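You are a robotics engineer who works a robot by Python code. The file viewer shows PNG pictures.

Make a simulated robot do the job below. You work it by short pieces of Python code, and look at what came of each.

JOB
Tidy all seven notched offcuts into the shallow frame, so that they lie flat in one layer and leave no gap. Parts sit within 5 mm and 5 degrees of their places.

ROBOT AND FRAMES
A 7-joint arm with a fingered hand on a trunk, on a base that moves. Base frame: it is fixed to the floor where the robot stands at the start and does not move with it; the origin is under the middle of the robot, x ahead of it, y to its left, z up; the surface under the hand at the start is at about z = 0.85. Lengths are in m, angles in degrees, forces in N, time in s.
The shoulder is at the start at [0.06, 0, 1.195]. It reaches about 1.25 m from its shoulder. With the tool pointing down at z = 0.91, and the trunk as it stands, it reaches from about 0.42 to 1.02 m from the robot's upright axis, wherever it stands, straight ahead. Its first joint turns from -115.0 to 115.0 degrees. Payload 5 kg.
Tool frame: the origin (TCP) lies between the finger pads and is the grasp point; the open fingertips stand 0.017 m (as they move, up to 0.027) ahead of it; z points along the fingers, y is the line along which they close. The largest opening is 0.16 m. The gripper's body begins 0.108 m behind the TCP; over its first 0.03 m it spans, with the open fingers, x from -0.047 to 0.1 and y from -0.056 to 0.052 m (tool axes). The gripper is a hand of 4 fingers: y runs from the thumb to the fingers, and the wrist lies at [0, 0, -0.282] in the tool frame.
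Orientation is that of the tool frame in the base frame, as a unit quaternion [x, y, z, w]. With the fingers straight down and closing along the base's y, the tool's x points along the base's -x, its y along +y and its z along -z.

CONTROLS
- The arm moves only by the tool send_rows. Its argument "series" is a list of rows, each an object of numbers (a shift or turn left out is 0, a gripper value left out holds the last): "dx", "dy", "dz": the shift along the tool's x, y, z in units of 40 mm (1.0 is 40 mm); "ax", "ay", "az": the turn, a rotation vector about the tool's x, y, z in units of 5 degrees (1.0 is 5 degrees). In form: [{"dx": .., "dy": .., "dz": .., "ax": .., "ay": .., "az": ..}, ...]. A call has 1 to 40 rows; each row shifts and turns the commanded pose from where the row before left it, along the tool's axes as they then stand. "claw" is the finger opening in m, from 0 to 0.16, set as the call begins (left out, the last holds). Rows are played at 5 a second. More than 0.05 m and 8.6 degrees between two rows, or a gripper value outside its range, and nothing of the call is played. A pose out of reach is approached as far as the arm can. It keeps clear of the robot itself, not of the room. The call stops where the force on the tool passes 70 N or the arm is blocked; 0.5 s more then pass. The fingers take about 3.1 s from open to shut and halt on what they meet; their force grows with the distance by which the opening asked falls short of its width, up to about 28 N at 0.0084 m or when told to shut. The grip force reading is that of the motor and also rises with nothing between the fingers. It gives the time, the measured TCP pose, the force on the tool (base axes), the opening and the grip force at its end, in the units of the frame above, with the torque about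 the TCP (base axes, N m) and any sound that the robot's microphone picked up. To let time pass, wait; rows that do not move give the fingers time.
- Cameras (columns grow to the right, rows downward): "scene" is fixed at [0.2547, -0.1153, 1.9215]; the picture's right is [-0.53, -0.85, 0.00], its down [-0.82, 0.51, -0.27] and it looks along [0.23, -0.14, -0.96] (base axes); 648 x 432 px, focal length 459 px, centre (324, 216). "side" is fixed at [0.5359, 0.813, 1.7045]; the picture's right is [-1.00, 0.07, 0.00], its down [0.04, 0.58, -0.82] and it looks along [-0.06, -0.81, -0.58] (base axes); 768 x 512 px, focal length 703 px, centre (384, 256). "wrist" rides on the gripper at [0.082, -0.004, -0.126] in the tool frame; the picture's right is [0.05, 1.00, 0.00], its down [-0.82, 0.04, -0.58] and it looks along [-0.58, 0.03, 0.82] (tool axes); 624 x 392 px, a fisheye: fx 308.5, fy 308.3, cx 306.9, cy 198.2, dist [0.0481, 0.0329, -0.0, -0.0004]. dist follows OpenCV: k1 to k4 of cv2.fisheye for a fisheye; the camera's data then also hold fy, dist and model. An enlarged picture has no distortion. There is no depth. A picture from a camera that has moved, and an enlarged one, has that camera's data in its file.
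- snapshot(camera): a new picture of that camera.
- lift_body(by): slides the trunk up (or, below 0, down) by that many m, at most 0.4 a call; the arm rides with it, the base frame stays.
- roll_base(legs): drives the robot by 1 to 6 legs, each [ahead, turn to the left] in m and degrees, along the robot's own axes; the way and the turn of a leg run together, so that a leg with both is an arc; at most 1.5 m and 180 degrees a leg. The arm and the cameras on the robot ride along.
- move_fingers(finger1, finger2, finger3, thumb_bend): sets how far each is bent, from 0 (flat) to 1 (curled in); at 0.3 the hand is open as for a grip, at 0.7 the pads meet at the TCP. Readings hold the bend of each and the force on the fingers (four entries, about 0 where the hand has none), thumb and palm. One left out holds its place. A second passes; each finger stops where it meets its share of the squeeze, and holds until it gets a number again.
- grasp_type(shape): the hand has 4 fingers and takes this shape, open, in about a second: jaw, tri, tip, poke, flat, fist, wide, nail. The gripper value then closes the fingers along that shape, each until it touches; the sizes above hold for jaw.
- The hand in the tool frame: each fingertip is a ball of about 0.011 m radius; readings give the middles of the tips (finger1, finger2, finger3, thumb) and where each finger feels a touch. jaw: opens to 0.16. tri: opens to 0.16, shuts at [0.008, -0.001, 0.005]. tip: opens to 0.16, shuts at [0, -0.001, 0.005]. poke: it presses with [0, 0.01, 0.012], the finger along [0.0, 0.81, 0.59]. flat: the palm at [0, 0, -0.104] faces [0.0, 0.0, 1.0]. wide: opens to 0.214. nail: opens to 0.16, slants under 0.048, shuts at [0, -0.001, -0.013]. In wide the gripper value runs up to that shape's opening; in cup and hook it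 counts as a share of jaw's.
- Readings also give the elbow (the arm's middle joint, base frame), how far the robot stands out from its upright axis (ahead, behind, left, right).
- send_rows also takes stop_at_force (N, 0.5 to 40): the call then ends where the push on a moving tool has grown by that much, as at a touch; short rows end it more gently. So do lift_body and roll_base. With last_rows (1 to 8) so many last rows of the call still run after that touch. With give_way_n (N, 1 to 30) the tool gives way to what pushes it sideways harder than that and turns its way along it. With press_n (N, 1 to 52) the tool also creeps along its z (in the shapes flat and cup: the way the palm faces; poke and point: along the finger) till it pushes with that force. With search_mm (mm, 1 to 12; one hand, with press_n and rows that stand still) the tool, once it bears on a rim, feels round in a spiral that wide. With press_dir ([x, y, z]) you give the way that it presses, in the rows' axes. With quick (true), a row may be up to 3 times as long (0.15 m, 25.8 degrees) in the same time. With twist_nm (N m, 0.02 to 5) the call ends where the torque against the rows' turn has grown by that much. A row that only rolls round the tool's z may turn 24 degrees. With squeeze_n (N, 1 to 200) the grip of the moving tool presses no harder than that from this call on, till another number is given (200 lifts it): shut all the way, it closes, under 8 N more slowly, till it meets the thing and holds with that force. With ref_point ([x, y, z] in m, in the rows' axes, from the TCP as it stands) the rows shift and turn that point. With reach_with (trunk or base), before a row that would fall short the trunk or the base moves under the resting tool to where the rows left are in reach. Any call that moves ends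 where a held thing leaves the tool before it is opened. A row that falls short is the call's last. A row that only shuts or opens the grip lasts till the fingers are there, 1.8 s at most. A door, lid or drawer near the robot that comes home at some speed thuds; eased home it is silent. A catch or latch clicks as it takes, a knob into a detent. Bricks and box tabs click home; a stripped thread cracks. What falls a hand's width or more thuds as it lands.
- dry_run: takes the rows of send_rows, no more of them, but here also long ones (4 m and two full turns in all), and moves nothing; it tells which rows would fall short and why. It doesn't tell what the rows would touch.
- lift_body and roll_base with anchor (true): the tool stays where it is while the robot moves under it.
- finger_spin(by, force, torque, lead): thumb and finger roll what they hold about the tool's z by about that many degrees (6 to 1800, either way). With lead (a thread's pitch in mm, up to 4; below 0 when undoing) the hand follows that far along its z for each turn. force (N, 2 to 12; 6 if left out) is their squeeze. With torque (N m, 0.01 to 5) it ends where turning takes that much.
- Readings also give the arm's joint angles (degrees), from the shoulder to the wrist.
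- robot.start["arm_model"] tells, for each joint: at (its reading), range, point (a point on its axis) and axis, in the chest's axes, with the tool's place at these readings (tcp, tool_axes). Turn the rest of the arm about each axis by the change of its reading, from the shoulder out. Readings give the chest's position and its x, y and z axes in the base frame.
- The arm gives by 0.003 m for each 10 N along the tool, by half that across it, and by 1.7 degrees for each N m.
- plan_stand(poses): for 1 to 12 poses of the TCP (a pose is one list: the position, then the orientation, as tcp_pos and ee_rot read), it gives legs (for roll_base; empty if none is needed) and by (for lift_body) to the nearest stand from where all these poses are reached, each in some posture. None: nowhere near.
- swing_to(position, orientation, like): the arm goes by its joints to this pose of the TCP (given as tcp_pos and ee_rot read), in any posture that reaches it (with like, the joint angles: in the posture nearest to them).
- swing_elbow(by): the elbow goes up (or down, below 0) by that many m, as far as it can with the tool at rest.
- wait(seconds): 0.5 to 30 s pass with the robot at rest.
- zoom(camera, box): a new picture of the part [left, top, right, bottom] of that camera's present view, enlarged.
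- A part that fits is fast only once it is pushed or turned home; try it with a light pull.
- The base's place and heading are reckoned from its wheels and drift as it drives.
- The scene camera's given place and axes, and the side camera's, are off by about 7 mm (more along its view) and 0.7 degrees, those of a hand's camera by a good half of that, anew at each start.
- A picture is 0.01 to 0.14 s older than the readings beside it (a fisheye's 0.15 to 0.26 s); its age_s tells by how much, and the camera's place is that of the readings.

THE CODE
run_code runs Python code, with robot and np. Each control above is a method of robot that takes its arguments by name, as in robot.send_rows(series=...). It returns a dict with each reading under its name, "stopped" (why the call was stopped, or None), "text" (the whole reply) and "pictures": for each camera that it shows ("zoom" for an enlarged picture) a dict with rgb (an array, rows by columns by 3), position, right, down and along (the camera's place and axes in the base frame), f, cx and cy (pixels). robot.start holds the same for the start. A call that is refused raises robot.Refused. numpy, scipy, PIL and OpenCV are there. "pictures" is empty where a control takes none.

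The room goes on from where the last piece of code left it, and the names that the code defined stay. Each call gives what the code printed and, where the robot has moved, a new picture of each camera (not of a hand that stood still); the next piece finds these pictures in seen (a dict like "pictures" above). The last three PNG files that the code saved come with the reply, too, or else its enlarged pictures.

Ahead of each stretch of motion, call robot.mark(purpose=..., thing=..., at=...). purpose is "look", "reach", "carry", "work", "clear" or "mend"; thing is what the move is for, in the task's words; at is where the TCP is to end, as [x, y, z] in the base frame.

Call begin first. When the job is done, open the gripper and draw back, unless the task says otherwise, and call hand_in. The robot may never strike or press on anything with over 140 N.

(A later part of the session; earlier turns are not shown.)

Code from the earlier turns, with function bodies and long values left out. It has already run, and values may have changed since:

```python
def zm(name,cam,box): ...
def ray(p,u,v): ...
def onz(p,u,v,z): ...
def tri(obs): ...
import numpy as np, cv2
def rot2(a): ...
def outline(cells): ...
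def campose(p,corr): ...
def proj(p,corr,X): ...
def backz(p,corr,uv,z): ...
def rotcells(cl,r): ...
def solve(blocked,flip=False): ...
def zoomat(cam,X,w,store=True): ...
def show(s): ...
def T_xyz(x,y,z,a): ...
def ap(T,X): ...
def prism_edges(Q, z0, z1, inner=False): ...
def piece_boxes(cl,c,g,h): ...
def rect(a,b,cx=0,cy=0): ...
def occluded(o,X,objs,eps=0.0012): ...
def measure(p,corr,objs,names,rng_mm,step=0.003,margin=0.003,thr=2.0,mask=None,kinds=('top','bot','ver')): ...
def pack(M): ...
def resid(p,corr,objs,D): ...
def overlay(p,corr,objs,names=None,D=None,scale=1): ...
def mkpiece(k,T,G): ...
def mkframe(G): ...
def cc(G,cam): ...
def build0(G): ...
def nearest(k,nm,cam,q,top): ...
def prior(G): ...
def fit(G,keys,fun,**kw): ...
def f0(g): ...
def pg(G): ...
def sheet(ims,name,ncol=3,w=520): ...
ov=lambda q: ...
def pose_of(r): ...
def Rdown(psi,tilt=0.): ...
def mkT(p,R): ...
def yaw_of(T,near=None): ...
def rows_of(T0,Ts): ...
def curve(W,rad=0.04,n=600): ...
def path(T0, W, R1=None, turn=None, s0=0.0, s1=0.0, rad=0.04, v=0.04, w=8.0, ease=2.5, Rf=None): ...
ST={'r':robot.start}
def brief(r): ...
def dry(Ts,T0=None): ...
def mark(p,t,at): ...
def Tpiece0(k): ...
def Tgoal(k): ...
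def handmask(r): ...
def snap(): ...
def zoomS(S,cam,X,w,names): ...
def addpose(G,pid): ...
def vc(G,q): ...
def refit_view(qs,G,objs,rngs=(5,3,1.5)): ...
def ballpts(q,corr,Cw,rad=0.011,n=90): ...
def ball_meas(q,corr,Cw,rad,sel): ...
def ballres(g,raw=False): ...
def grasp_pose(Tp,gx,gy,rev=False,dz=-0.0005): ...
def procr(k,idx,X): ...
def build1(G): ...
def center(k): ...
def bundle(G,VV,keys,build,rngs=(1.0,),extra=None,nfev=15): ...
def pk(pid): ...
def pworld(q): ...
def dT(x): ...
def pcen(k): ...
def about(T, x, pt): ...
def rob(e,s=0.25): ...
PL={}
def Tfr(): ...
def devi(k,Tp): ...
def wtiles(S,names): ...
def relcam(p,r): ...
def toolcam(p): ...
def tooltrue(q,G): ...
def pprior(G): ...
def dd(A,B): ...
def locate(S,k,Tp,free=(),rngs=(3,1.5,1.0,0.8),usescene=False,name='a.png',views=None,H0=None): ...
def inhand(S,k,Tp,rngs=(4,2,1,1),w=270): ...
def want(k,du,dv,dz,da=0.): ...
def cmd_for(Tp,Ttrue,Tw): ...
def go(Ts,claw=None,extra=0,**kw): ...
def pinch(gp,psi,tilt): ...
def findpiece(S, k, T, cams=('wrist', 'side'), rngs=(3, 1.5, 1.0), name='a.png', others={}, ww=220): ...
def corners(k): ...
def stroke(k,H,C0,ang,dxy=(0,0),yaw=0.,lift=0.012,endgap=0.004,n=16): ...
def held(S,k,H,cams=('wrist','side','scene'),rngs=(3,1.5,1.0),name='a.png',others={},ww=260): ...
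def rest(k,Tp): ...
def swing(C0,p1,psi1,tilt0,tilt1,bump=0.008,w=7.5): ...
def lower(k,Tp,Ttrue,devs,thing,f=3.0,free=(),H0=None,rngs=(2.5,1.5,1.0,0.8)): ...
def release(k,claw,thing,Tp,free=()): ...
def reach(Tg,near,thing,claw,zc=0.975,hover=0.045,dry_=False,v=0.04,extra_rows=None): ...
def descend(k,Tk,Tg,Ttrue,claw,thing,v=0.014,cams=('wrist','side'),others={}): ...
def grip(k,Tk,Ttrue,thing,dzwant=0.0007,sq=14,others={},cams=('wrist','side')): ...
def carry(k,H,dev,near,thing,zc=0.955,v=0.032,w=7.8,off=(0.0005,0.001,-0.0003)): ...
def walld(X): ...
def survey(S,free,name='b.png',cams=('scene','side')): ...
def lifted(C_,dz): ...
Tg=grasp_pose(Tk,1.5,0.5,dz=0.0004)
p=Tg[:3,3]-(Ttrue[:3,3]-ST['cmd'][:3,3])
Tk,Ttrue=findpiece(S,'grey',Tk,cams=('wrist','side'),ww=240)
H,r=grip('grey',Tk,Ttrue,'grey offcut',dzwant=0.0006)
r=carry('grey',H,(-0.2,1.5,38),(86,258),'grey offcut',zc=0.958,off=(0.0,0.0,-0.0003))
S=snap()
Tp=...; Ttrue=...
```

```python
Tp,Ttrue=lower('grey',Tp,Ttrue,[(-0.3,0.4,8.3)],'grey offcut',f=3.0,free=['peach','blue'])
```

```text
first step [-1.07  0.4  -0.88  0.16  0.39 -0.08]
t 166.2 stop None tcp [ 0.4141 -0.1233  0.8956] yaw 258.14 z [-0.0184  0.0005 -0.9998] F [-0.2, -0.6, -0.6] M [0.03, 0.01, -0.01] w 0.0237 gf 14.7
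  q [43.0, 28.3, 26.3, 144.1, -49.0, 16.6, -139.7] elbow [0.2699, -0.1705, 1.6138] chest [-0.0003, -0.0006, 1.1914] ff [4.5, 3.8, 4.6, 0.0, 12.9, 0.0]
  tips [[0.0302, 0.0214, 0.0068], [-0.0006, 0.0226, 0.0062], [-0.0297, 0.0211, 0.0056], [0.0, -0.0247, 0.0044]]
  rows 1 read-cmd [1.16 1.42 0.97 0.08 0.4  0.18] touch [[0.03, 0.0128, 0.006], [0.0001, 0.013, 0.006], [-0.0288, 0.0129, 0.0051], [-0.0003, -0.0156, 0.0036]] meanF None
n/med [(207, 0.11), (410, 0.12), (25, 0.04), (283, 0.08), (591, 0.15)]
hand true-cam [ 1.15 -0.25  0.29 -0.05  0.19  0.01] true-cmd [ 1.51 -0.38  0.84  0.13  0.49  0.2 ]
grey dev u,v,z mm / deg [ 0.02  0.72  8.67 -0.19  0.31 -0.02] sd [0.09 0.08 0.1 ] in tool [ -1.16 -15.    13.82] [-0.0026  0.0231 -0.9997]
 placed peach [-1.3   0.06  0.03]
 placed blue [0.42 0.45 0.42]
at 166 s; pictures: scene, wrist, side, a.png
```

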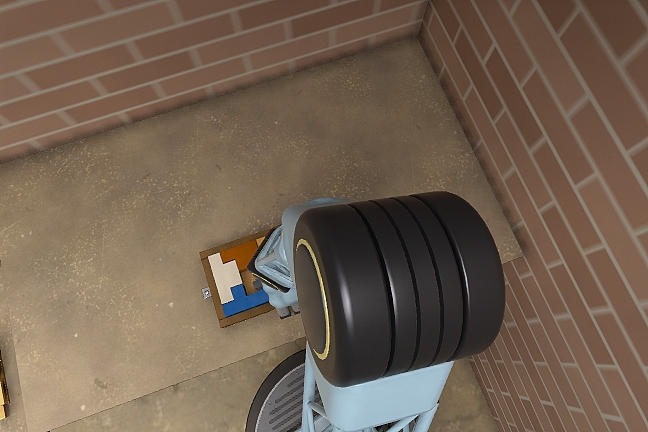

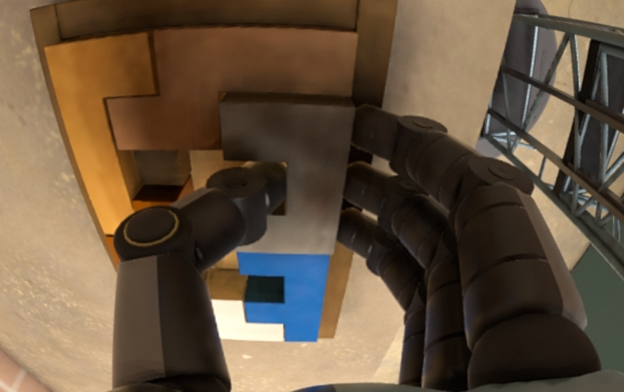

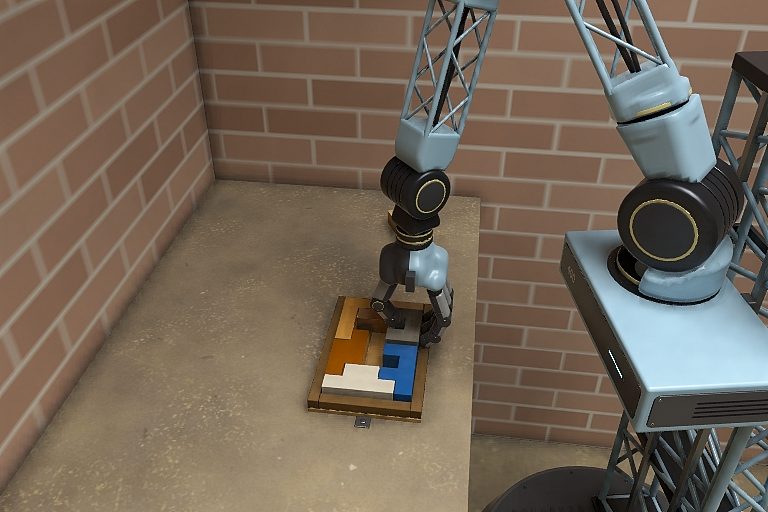

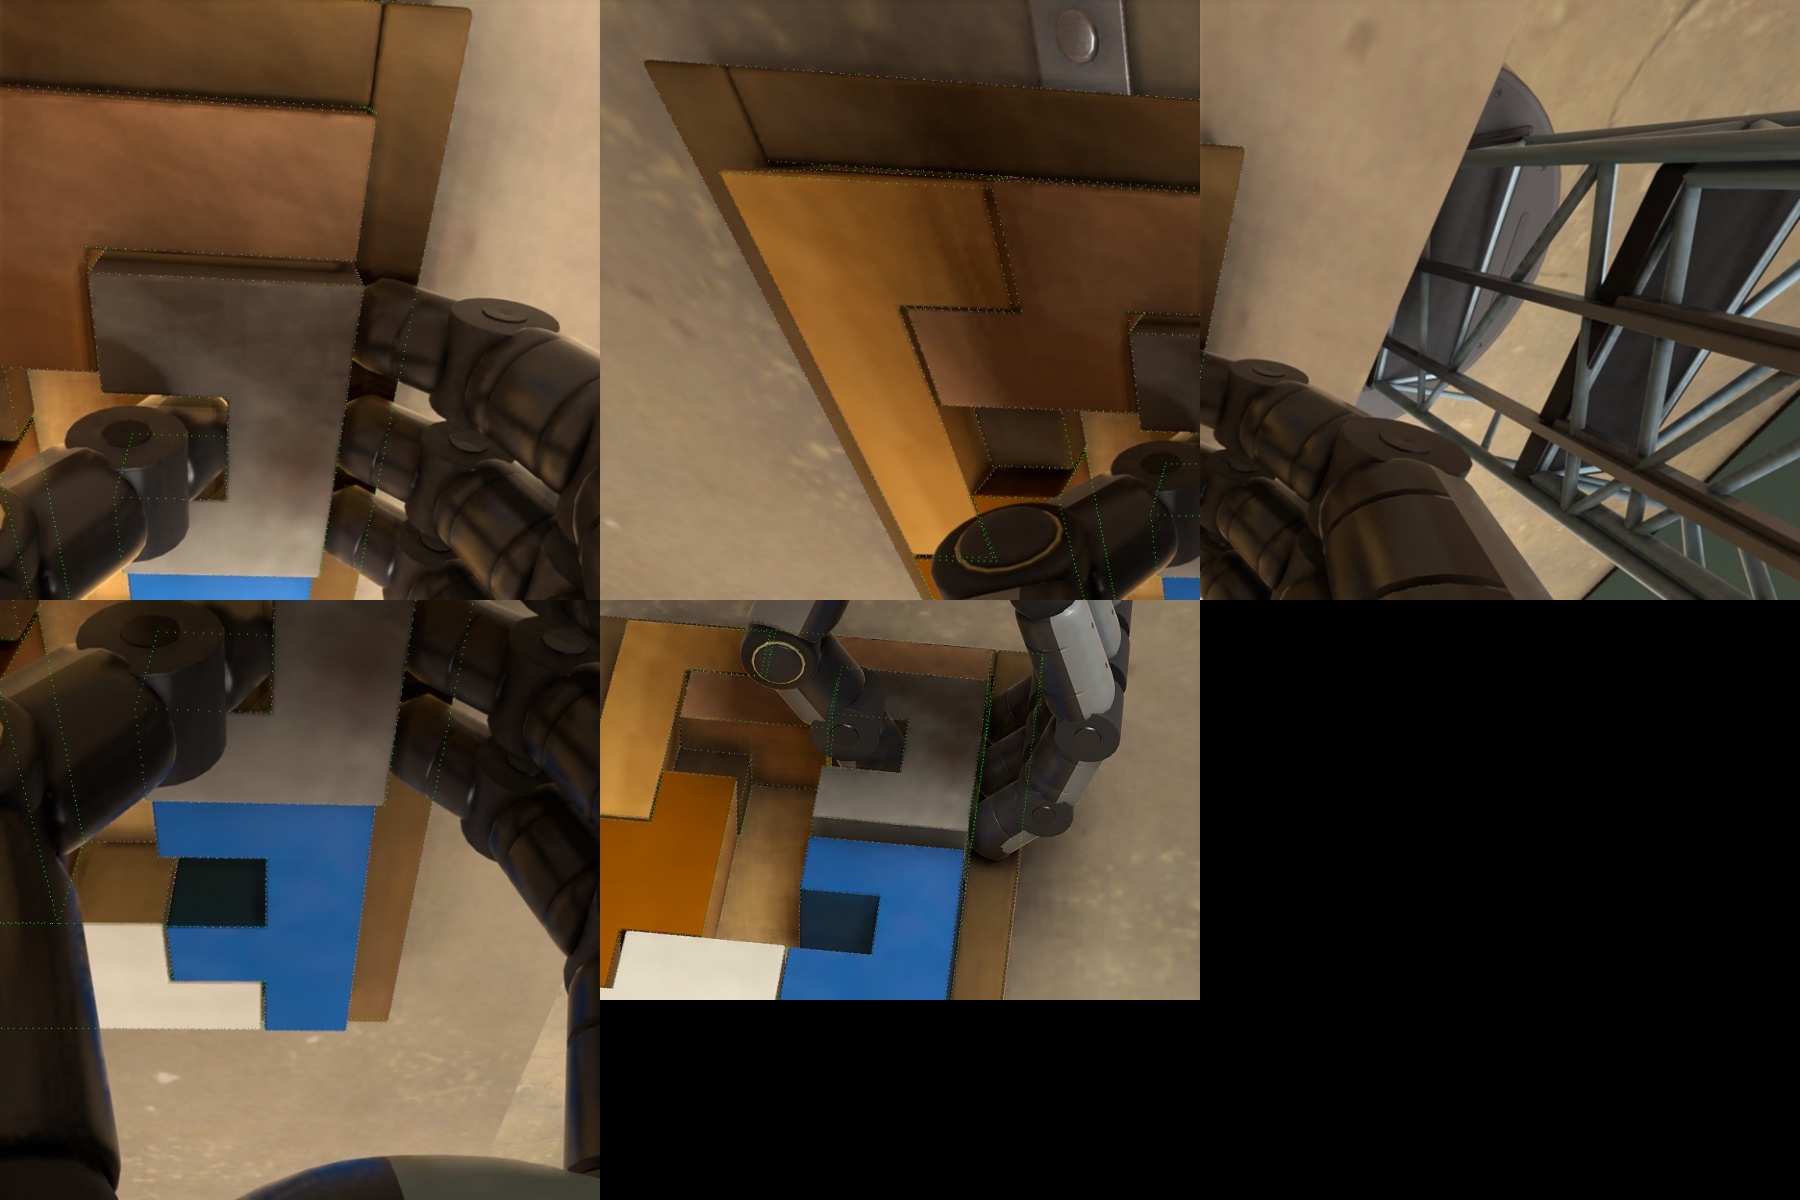

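```python
Ttrue=release('grey',0.042,'grey offcut',Tp,free=['peach','blue'])
```

```text
t 167.6 stop None tcp [ 0.4141 -0.1233  0.8956] yaw 258.14 z [-0.0156  0.0002 -0.9999] F [-1.1, -0.7, 0.2] M [-0.01, 0.03, -0.03] w 0.0422 gf 0.1
  q [43.0, 28.3, 26.2, 144.1, -49.0, 16.5, -139.7] elbow [0.2699, -0.1705, 1.6138] chest [-0.0003, -0.0003, 1.1914] ff [0.0, 0.1, 0.2, 0.0, 0.0, 0.0]
  tips [[0.0297, 0.0314, 0.0068], [-0.0007, 0.0305, 0.0062], [-0.0298, 0.0311, 0.0071], [-0.0003, -0.0338, 0.004]]
  rows 1 read-cmd [1.16 1.42 0.97 0.06 0.24 0.18] touch None meanF [0.08, -0.11, 0.01]
n/med [(265, 0.09), (403, 0.13), (25, 0.04), (346, 0.08), (573, 0.16)]
hand true-cam [ 1.02 -0.82  0.15  0.04  0.33  0.  ] true-cmd [ 1.39 -0.93  0.61  0.22  0.59  0.19]
 placed grey [-0.36  0.46 -0.13]
 placed peach [-1.02 -0.03 -0.35]
 placed blue [0.36 0.45 0.41]
at 168 s; pictures: scene, wrist, side, a.png
```

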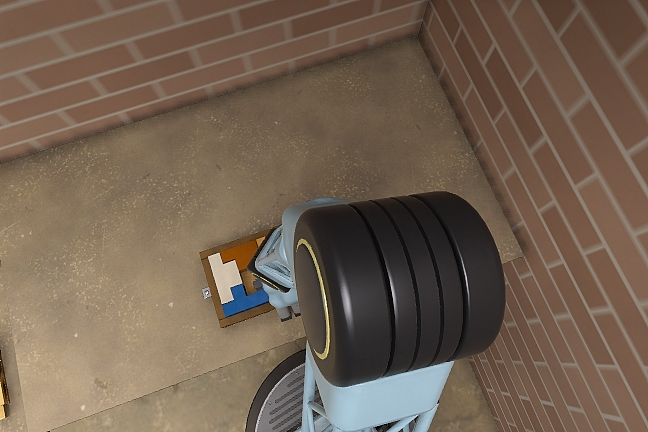

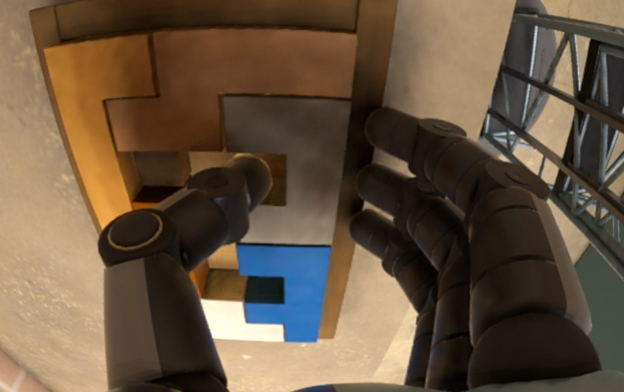

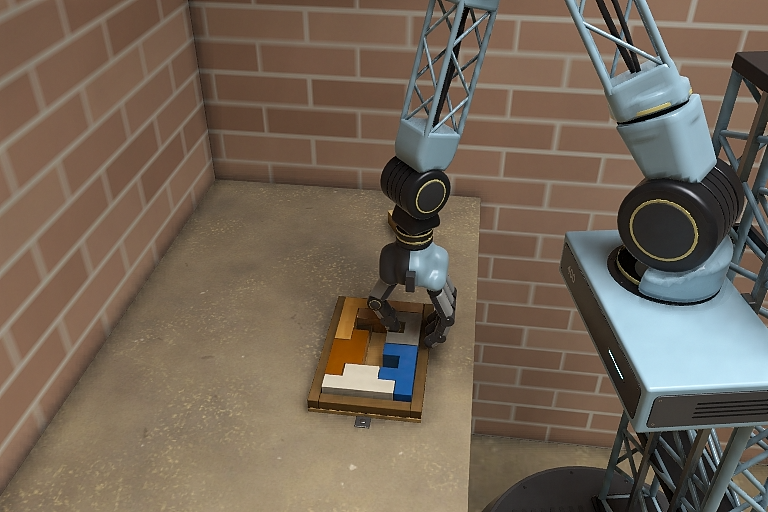

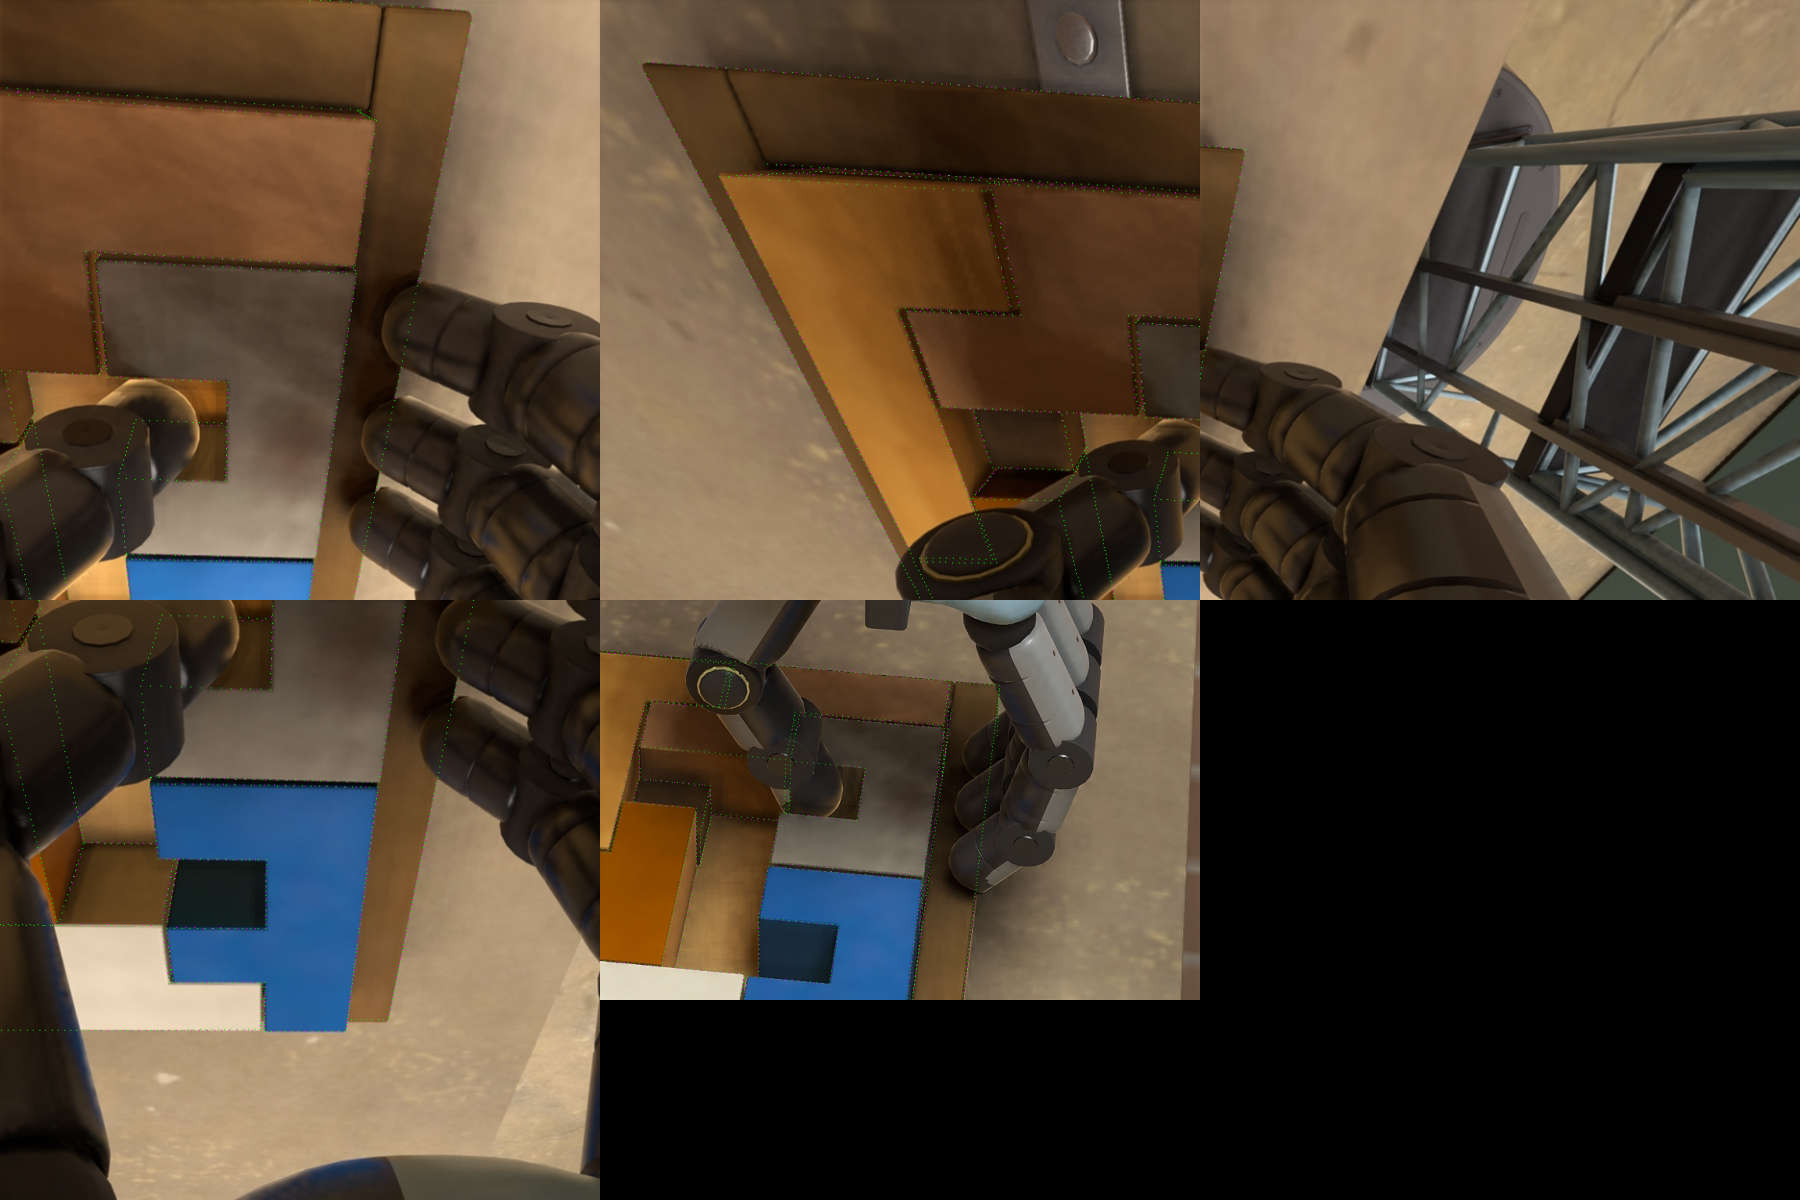

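```python
Tk=Tpiece0('tan'); Tg=grasp_pose(Tk,2.0,0.5,dz=0.0006)
print(Tg.round(4), yaw_of(Tg,106))
reach(Tg,(258,106),'tan offcut',0.048,zc=0.965,dry_=True)
Hn=np.linalg.inv(Tg)@Tk
Th=want('tan',0,0,37)@np.linalg.inv(Hn); print(Th.round(4), yaw_of(Th,78))
```

```text
[[-0.2815  0.9596  0.      0.3968]
 [ 0.9596  0.2815  0.     -0.4873]
 [ 0.      0.     -1.      0.8789]
 [ 0.      0.      0.      1.    ]] 106.34908113348803
23 every row is in reach
fingertips at the last pose, as now bent (base frame): [[0.421, -0.449, 0.918], [0.429, -0.478, 0.919], [0.439, -0.506, 0.918], [0.367, -0.496, 0.922]]
[[ 0.2047  0.9788  0.      0.4813]
 [ 0.9788 -0.2047  0.     -0.0935]
 [ 0.      0.     -1.      0.9258]
 [ 0.      0.      0.      1.    ]] 78.18634338987658
at 168 s; pictures: scene, wrist, side
```

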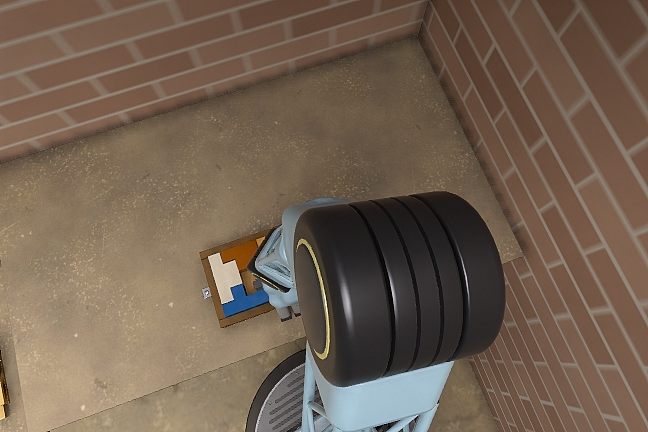

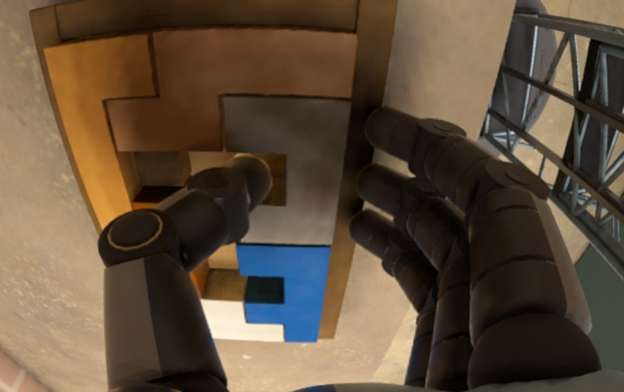

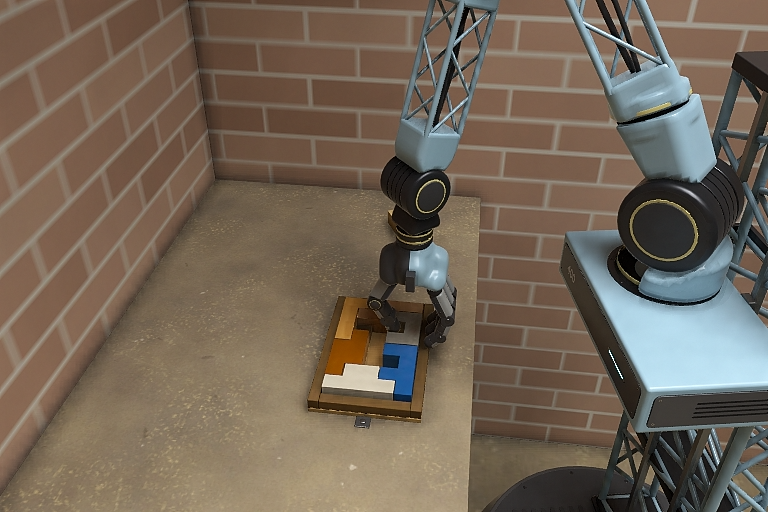

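```python
r=reach(Tg,(258,106),'tan offcut',0.048,zc=0.965)
S=snap();Tk,Ttrue=findpiece(S,'tan',Tk,cams=('wrist','side'),ww=270)
print('moved',dd(Tk,Tpiece0('tan')))
```

```text
t 172.6 stop None tcp [ 0.3993 -0.4866  0.9259] yaw 106.83 z [-0.0004  0.0028 -1.    ] F [-0.6, -0.5, -0.2] M [-0.01, -0.01, 0.0] w 0.0474 gf 0.0
  q [56.8, 34.5, 2.0, 114.3, -2.3, 31.3, -69.9] elbow [0.2367, -0.2652, 1.5762] chest [-0.0004, -0.0005, 1.1914] ff [0.1, 0.0, 0.0, 0.1, 0.0, 0.0]
  tips [[0.0294, 0.0339, 0.0074], [0.0003, 0.0343, 0.0059], [-0.0305, 0.0356, 0.0072], [0.0004, -0.0368, 0.0044]]
  rows 23 read-cmd [2.54 0.69 1.97 0.16 0.02 0.48] touch None meanF None
tan n/med [(139, 0.05), (224, 0.08)] moved [-0.    0.03] -0.04
hand true-cam [ 0.73 -0.28  1.23  0.03 -0.   -0.02] true-cmd [ 1.52 -0.91  0.9   0.13  0.17  0.43]
moved [-0.03  0.01  0.    0.    0.   -0.04]
at 173 s; pictures: scene, wrist, side, a.png
```

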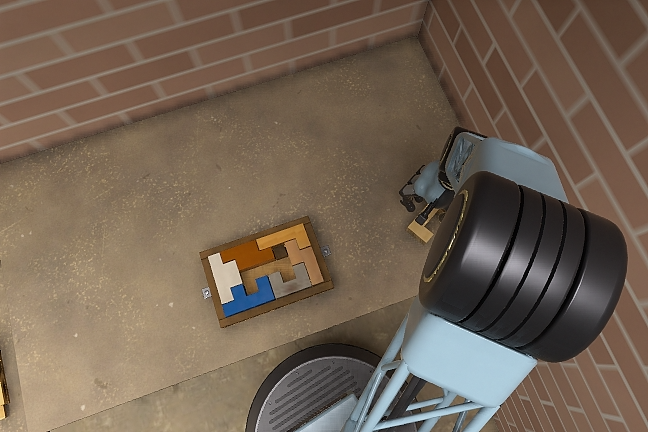

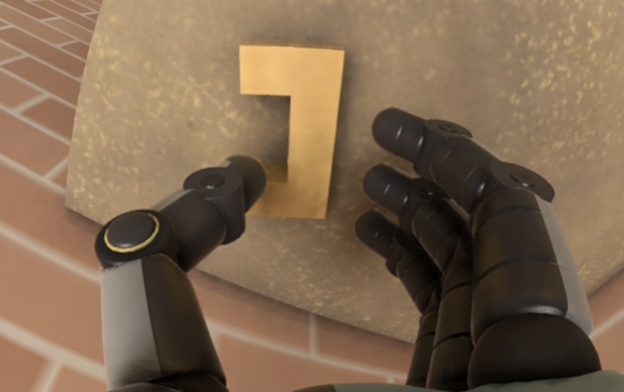

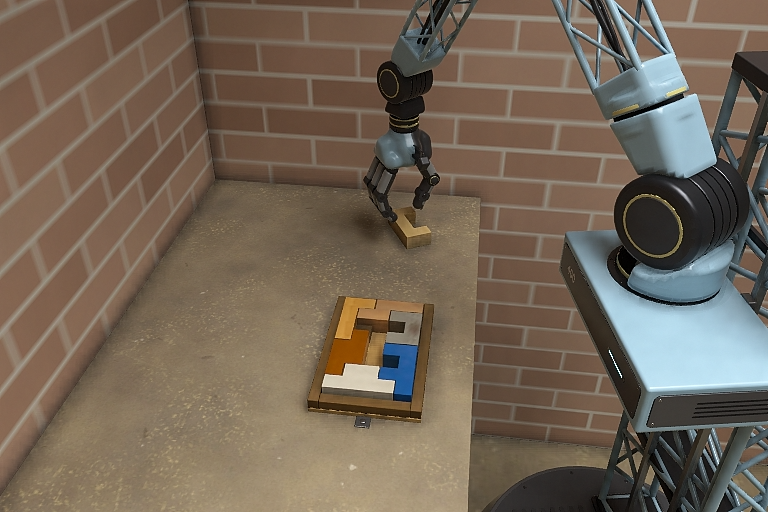

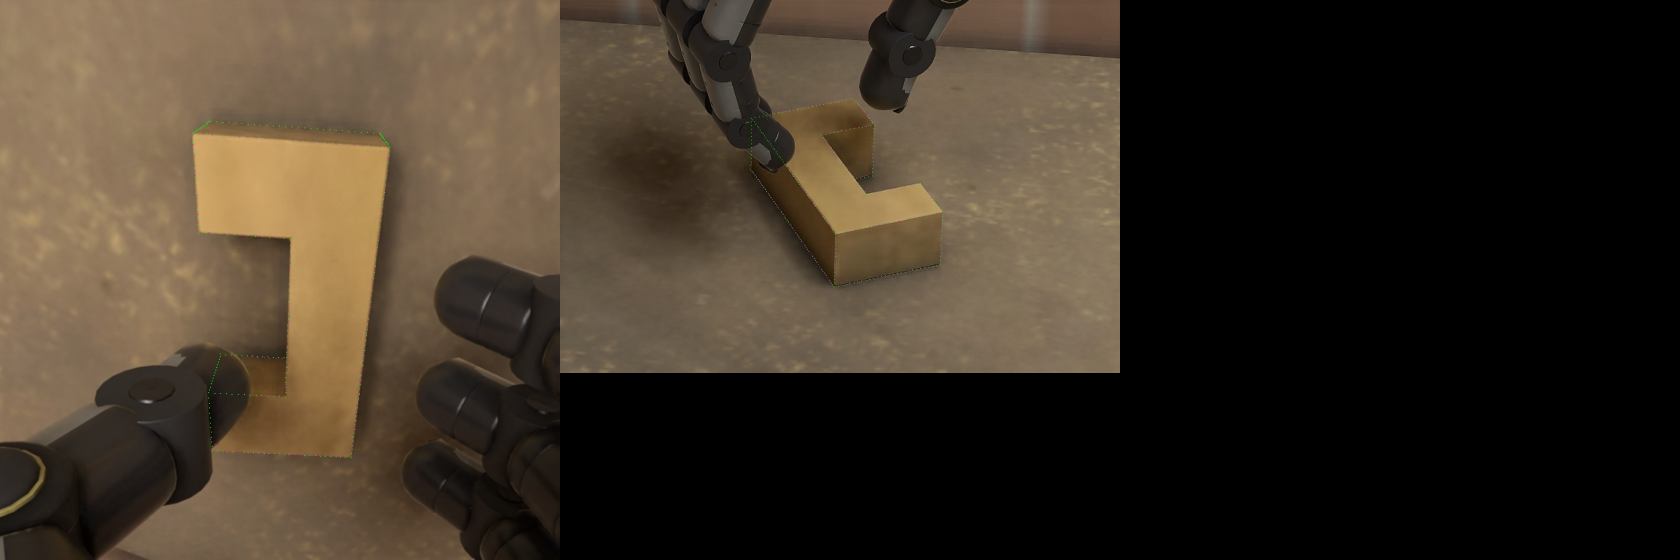

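```python
survey(S,['blue','red','white','orange','peach','grey'])
import shutil
for k in PL: print(k,devi(k,PL[k]))
```

```text
n/med [(719, 0.16), (685, 0.18), (885, 0.25), (874, 0.19)]
hand true-cam [0. 0. 0. 0. 0. 0.] true-cmd [ 0.8  -0.64 -0.34  0.1   0.17  0.46]
 placed blue [0.05 0.48 0.42]
 placed red [ 1.27 -0.58  0.21]
 placed white [-0.4   0.69  0.29]
 placed orange [ 0.73 -0.59  0.27]
 placed peach [-1.33  0.16 -0.19]
 placed grey [-1.07  0.79  0.03]
blue [0.0474 0.4848 0.     0.     0.     0.4178]
red [ 1.2728 -0.5767  0.      0.      0.      0.2131]
white [-0.4048  0.6917  0.      0.      0.      0.2898]
orange [ 0.7337 -0.5888  0.      0.      0.      0.2708]
peach [-1.3312  0.1565  0.      0.      0.     -0.1887]
grey [-1.0724  0.7866  0.      0.      0.      0.0295]
at 173 s; pictures: b.png
```

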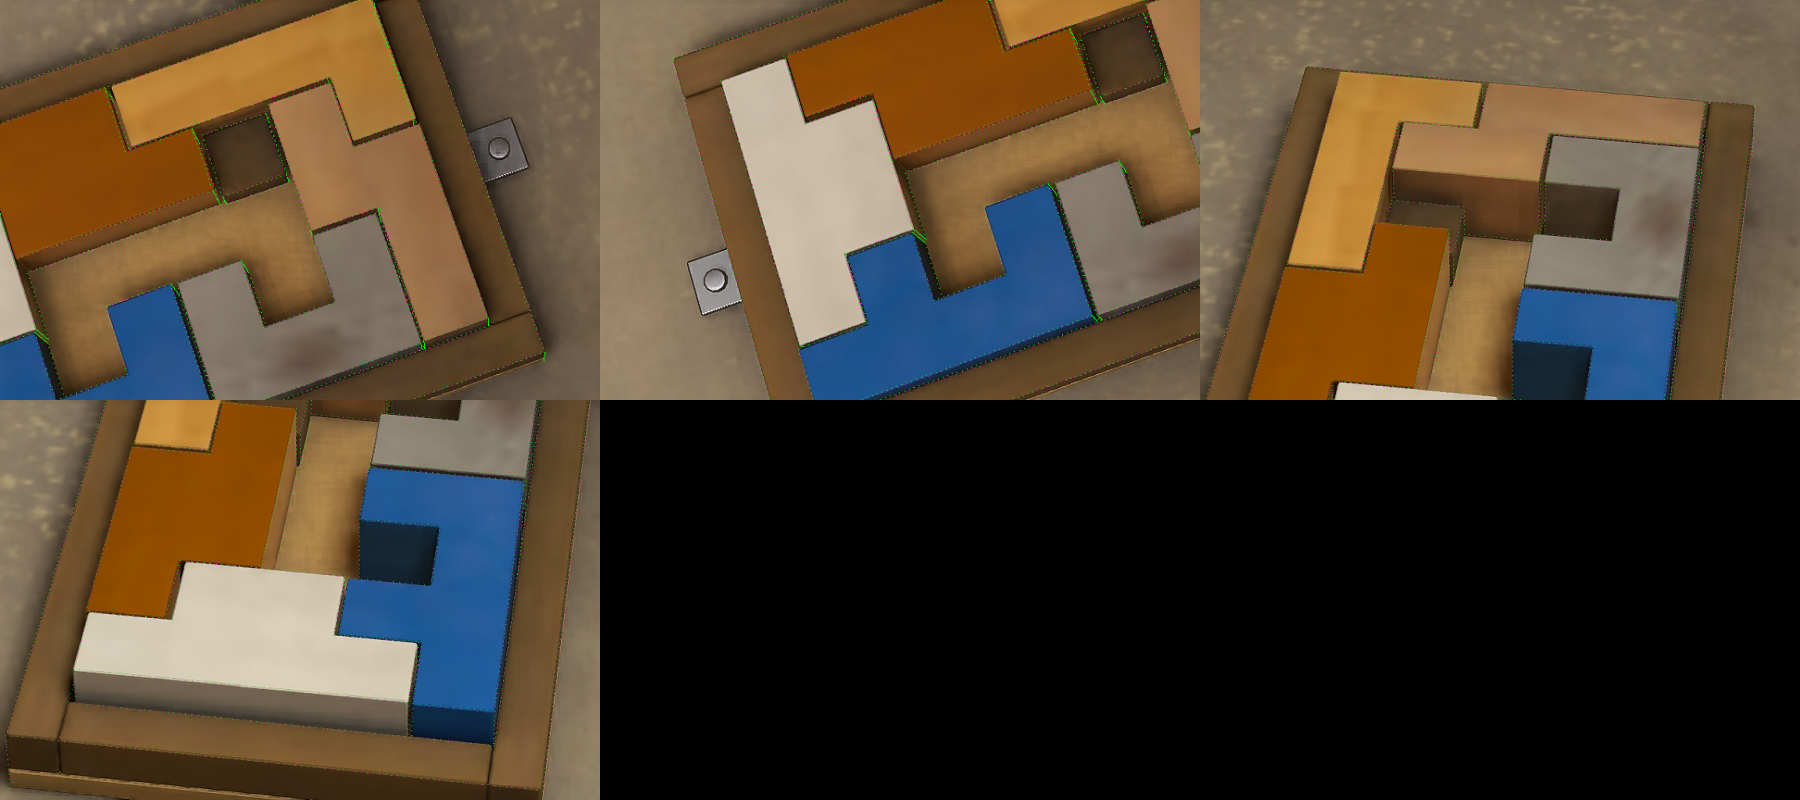

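```python
Tg=grasp_pose(Tk,2.0,0.5,dz=0.0006)
Tk,Ttrue=descend('tan',Tk,Tg,Ttrue,0.048,'tan offcut')
```

```text
t 174.2 stop None tcp [ 0.398  -0.4855  0.8801] yaw 106.83 z [-0.0004  0.0028 -1.    ] F [-0.3, 0.1, -0.3] M [0.0, -0.04, 0.01] w 0.0474 gf 0.1
  q [56.7, 38.8, 1.8, 114.5, -2.6, 26.7, -69.7] elbow [0.2512, -0.2891, 1.5549] chest [-0.0003, -0.0006, 1.1914] ff [0.1, 0.1, 0.0, 0.0, 0.0, 0.0]
  tips [[0.0294, 0.0339, 0.0074], [0.0003, 0.0343, 0.0059], [-0.0305, 0.0356, 0.0072], [0.0004, -0.0368, 0.0044]]
  rows 6 read-cmd [2.76 0.86 2.07 0.16 0.02 0.52] touch None meanF None
tan n/med [(184, 0.07), (201, 0.08)] moved [-0.05 -0.01] -0.06
hand true-cam [-0.72  1.    0.52  0.08  0.03  0.04] true-cmd [0.8  0.02 1.44 0.23 0.11 0.46]
true-want [-0.73  0.94  0.55  0.23  0.11  0.46] tcp over top mm 1.1494143922503655
at 174 s; pictures: scene, wrist, side, a.png
```

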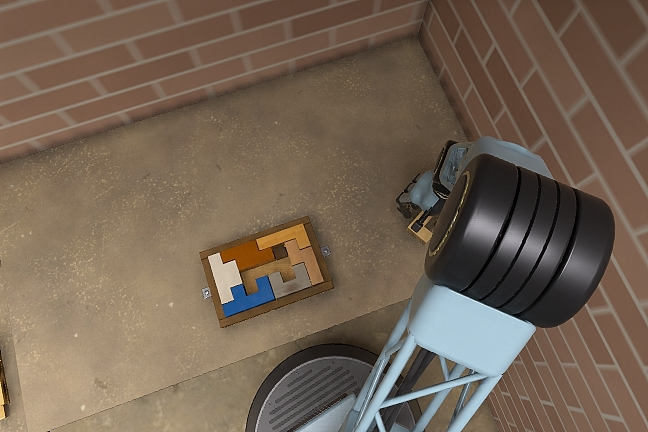

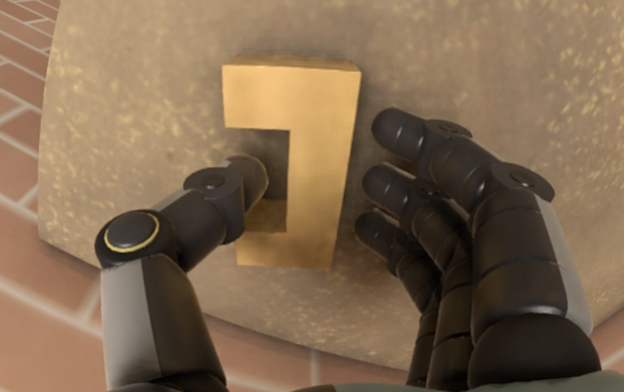

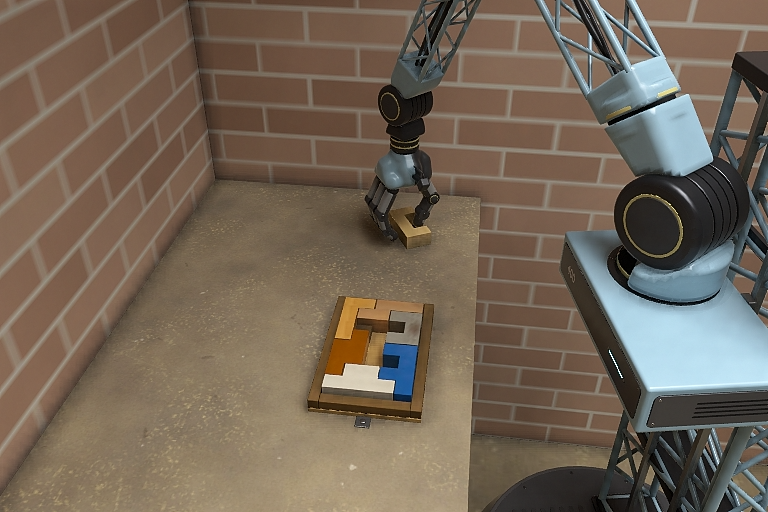

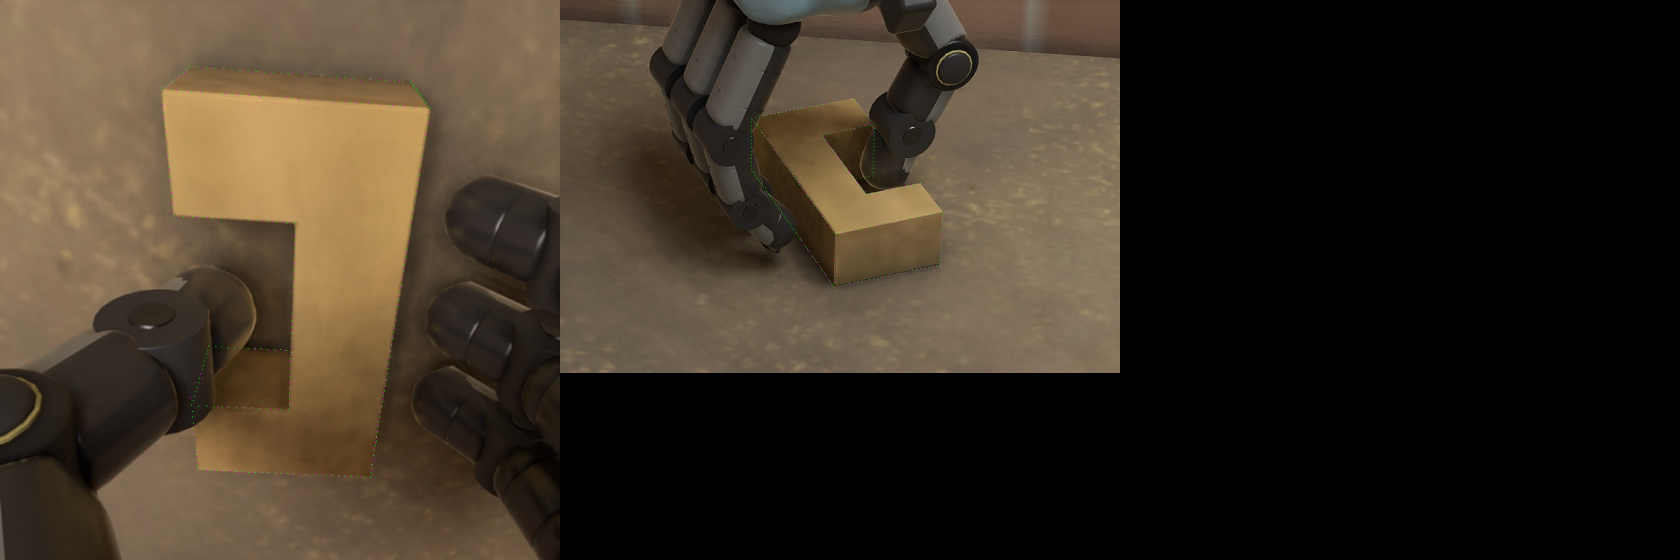

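```python
H,r=grip('tan',Tk,Ttrue,'tan offcut',dzwant=0.0006)
```

```text
t 175.7 stop None tcp [ 0.398  -0.4854  0.8802] yaw 106.83 z [-0.0004  0.0028 -1.    ] F [-0.5, -0.6, 0.1] M [0.02, 0.01, -0.01] w 0.0227 gf 14.5
  q [56.7, 38.8, 1.8, 114.6, -2.6, 26.7, -69.7] elbow [0.2512, -0.2891, 1.5549] chest [0.0003, -0.0016, 1.1916] ff [2.9, 1.7, 2.8, 0.0, 7.4, 0.0]
  tips [[0.0308, 0.0212, 0.0065], [0.0004, 0.0213, 0.0069], [-0.0308, 0.0212, 0.0069], [-0.0002, -0.026, 0.0041]]
  rows 1 read-cmd [2.76 0.96 2.17 0.16 0.02 0.52] touch [[0.0301, 0.0121, 0.007], [-0.0007, 0.0124, 0.005], [-0.0299, 0.0123, 0.0077], [-0.0002, -0.0158, 0.0036]] meanF [0.21, -0.08, 0.25]
tan n/med [(148, 0.09), (157, 0.1)] moved [-1.89 -0.74] 0.49
hand true-cam [-0.25  0.67  0.24  0.05  0.02  0.04] true-cmd [ 1.24 -0.21  1.26  0.2   0.11  0.46]
in tool [ -0.8645 -16.5018  16.4861] [ 0.004  -0.0009 -1.    ]
at 176 s; pictures: scene, wrist, side, a.png
```

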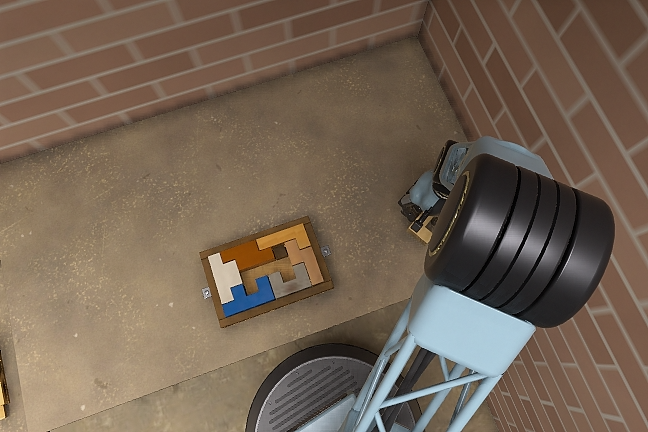

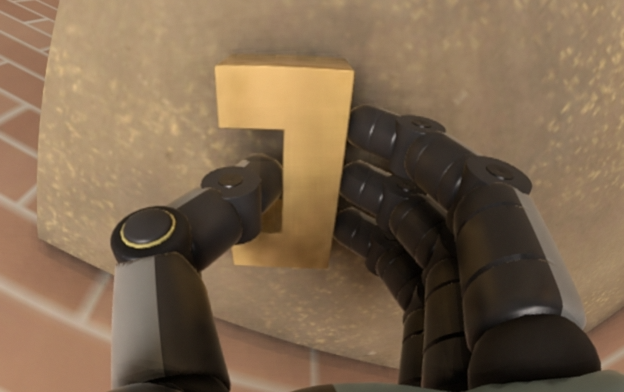

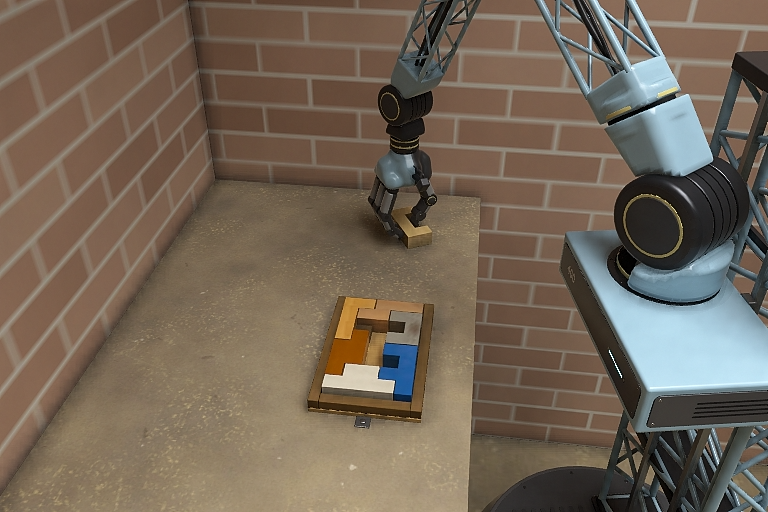

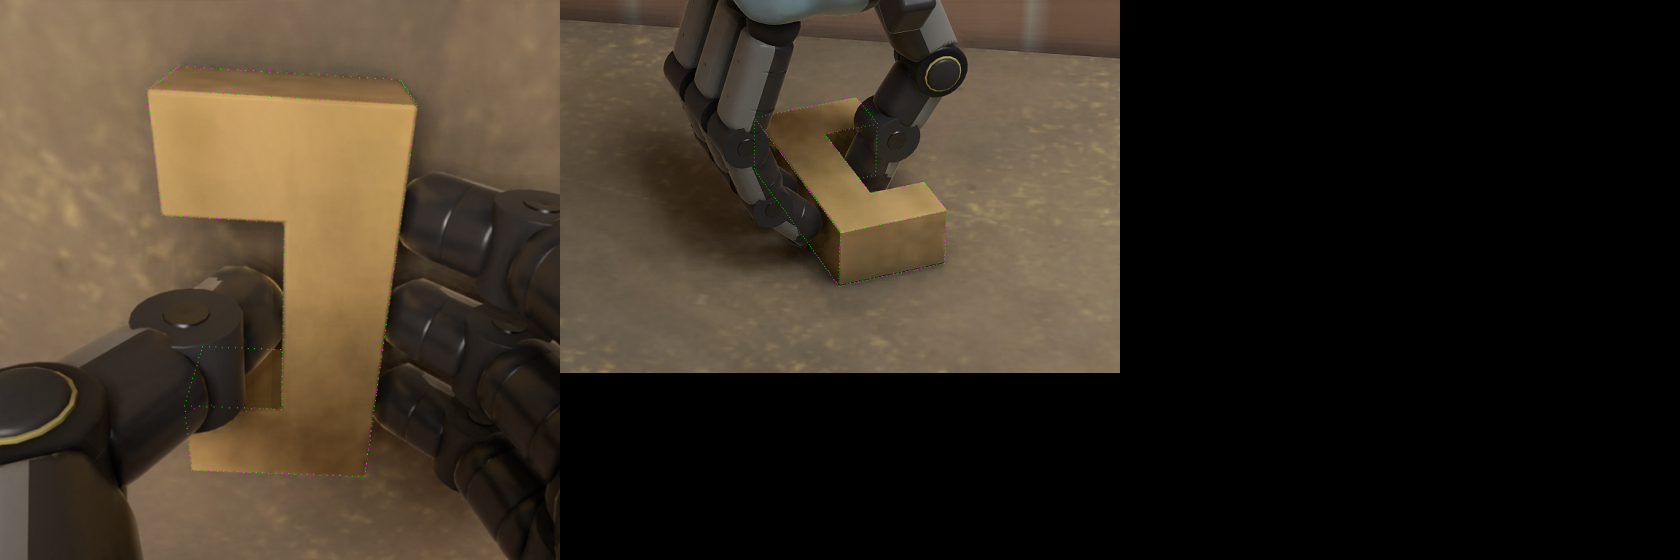

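```python
r=carry('tan',H,(-0.35,0.0,38),(106,78),'tan offcut',zc=0.955,off=(0.0005,0.0015,0.0))
S=snap();Tp,Ttrue,qs=locate(S,'tan',toolcam(S['wrist'])@H,free=['grey','blue','white','red'],H0=H)
```

```text
t 179.9 stop None tcp [ 0.4857 -0.0949  0.9276] yaw 78.56 z [-0.0053  0.0034 -1.    ] F [-0.4, 0.2, -0.5] M [0.0, -0.03, -0.03] w 0.0233 gf 14.1
  q [8.6, 24.2, -4.6, 136.5, 6.2, 19.7, -7.2] elbow [0.3015, -0.0401, 1.6309] chest [0.0002, -0.0014, 1.1916] ff [5.3, 3.3, 5.1, 0.1, 13.6, 0.1]
  tips [[0.0308, 0.0212, 0.0065], [0.0004, 0.0213, 0.0069], [-0.0298, 0.0207, 0.0061], [0.0001, -0.0255, 0.0042]]
  rows 19 read-cmd [ 2.83  0.06  0.45 -0.04  0.3   0.34] touch [[0.0301, 0.0119, 0.0072], [-0.0001, 0.0122, 0.0059], [-0.0303, 0.0118, 0.0072], [-0.0004, -0.0153, 0.0041]] meanF None
n/med [(359, 0.08), (219, 0.06), (138, 0.09), (170, 0.14), (670, 0.14)]
hand true-cam [ 1.08  2.34  0.51 -0.18  0.34 -0.04] true-cmd [ 1.83  1.38  1.07 -0.03  0.6   0.34]
tan dev u,v,z mm / deg [-0.34 -2.03 40.18  0.98  0.2   0.42] sd [0.08 0.13 0.14] in tool [ -0.87 -15.65  15.54] [ 0.0049  0.0062 -1.    ]
 placed grey [-0.39  0.4   0.05]
 placed blue [0.56 0.4  0.39]
 placed white [-0.01  0.67  0.26]
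 placed red [ 1.44 -0.37 -0.01]
at 180 s; pictures: scene, wrist, side, a.png
```

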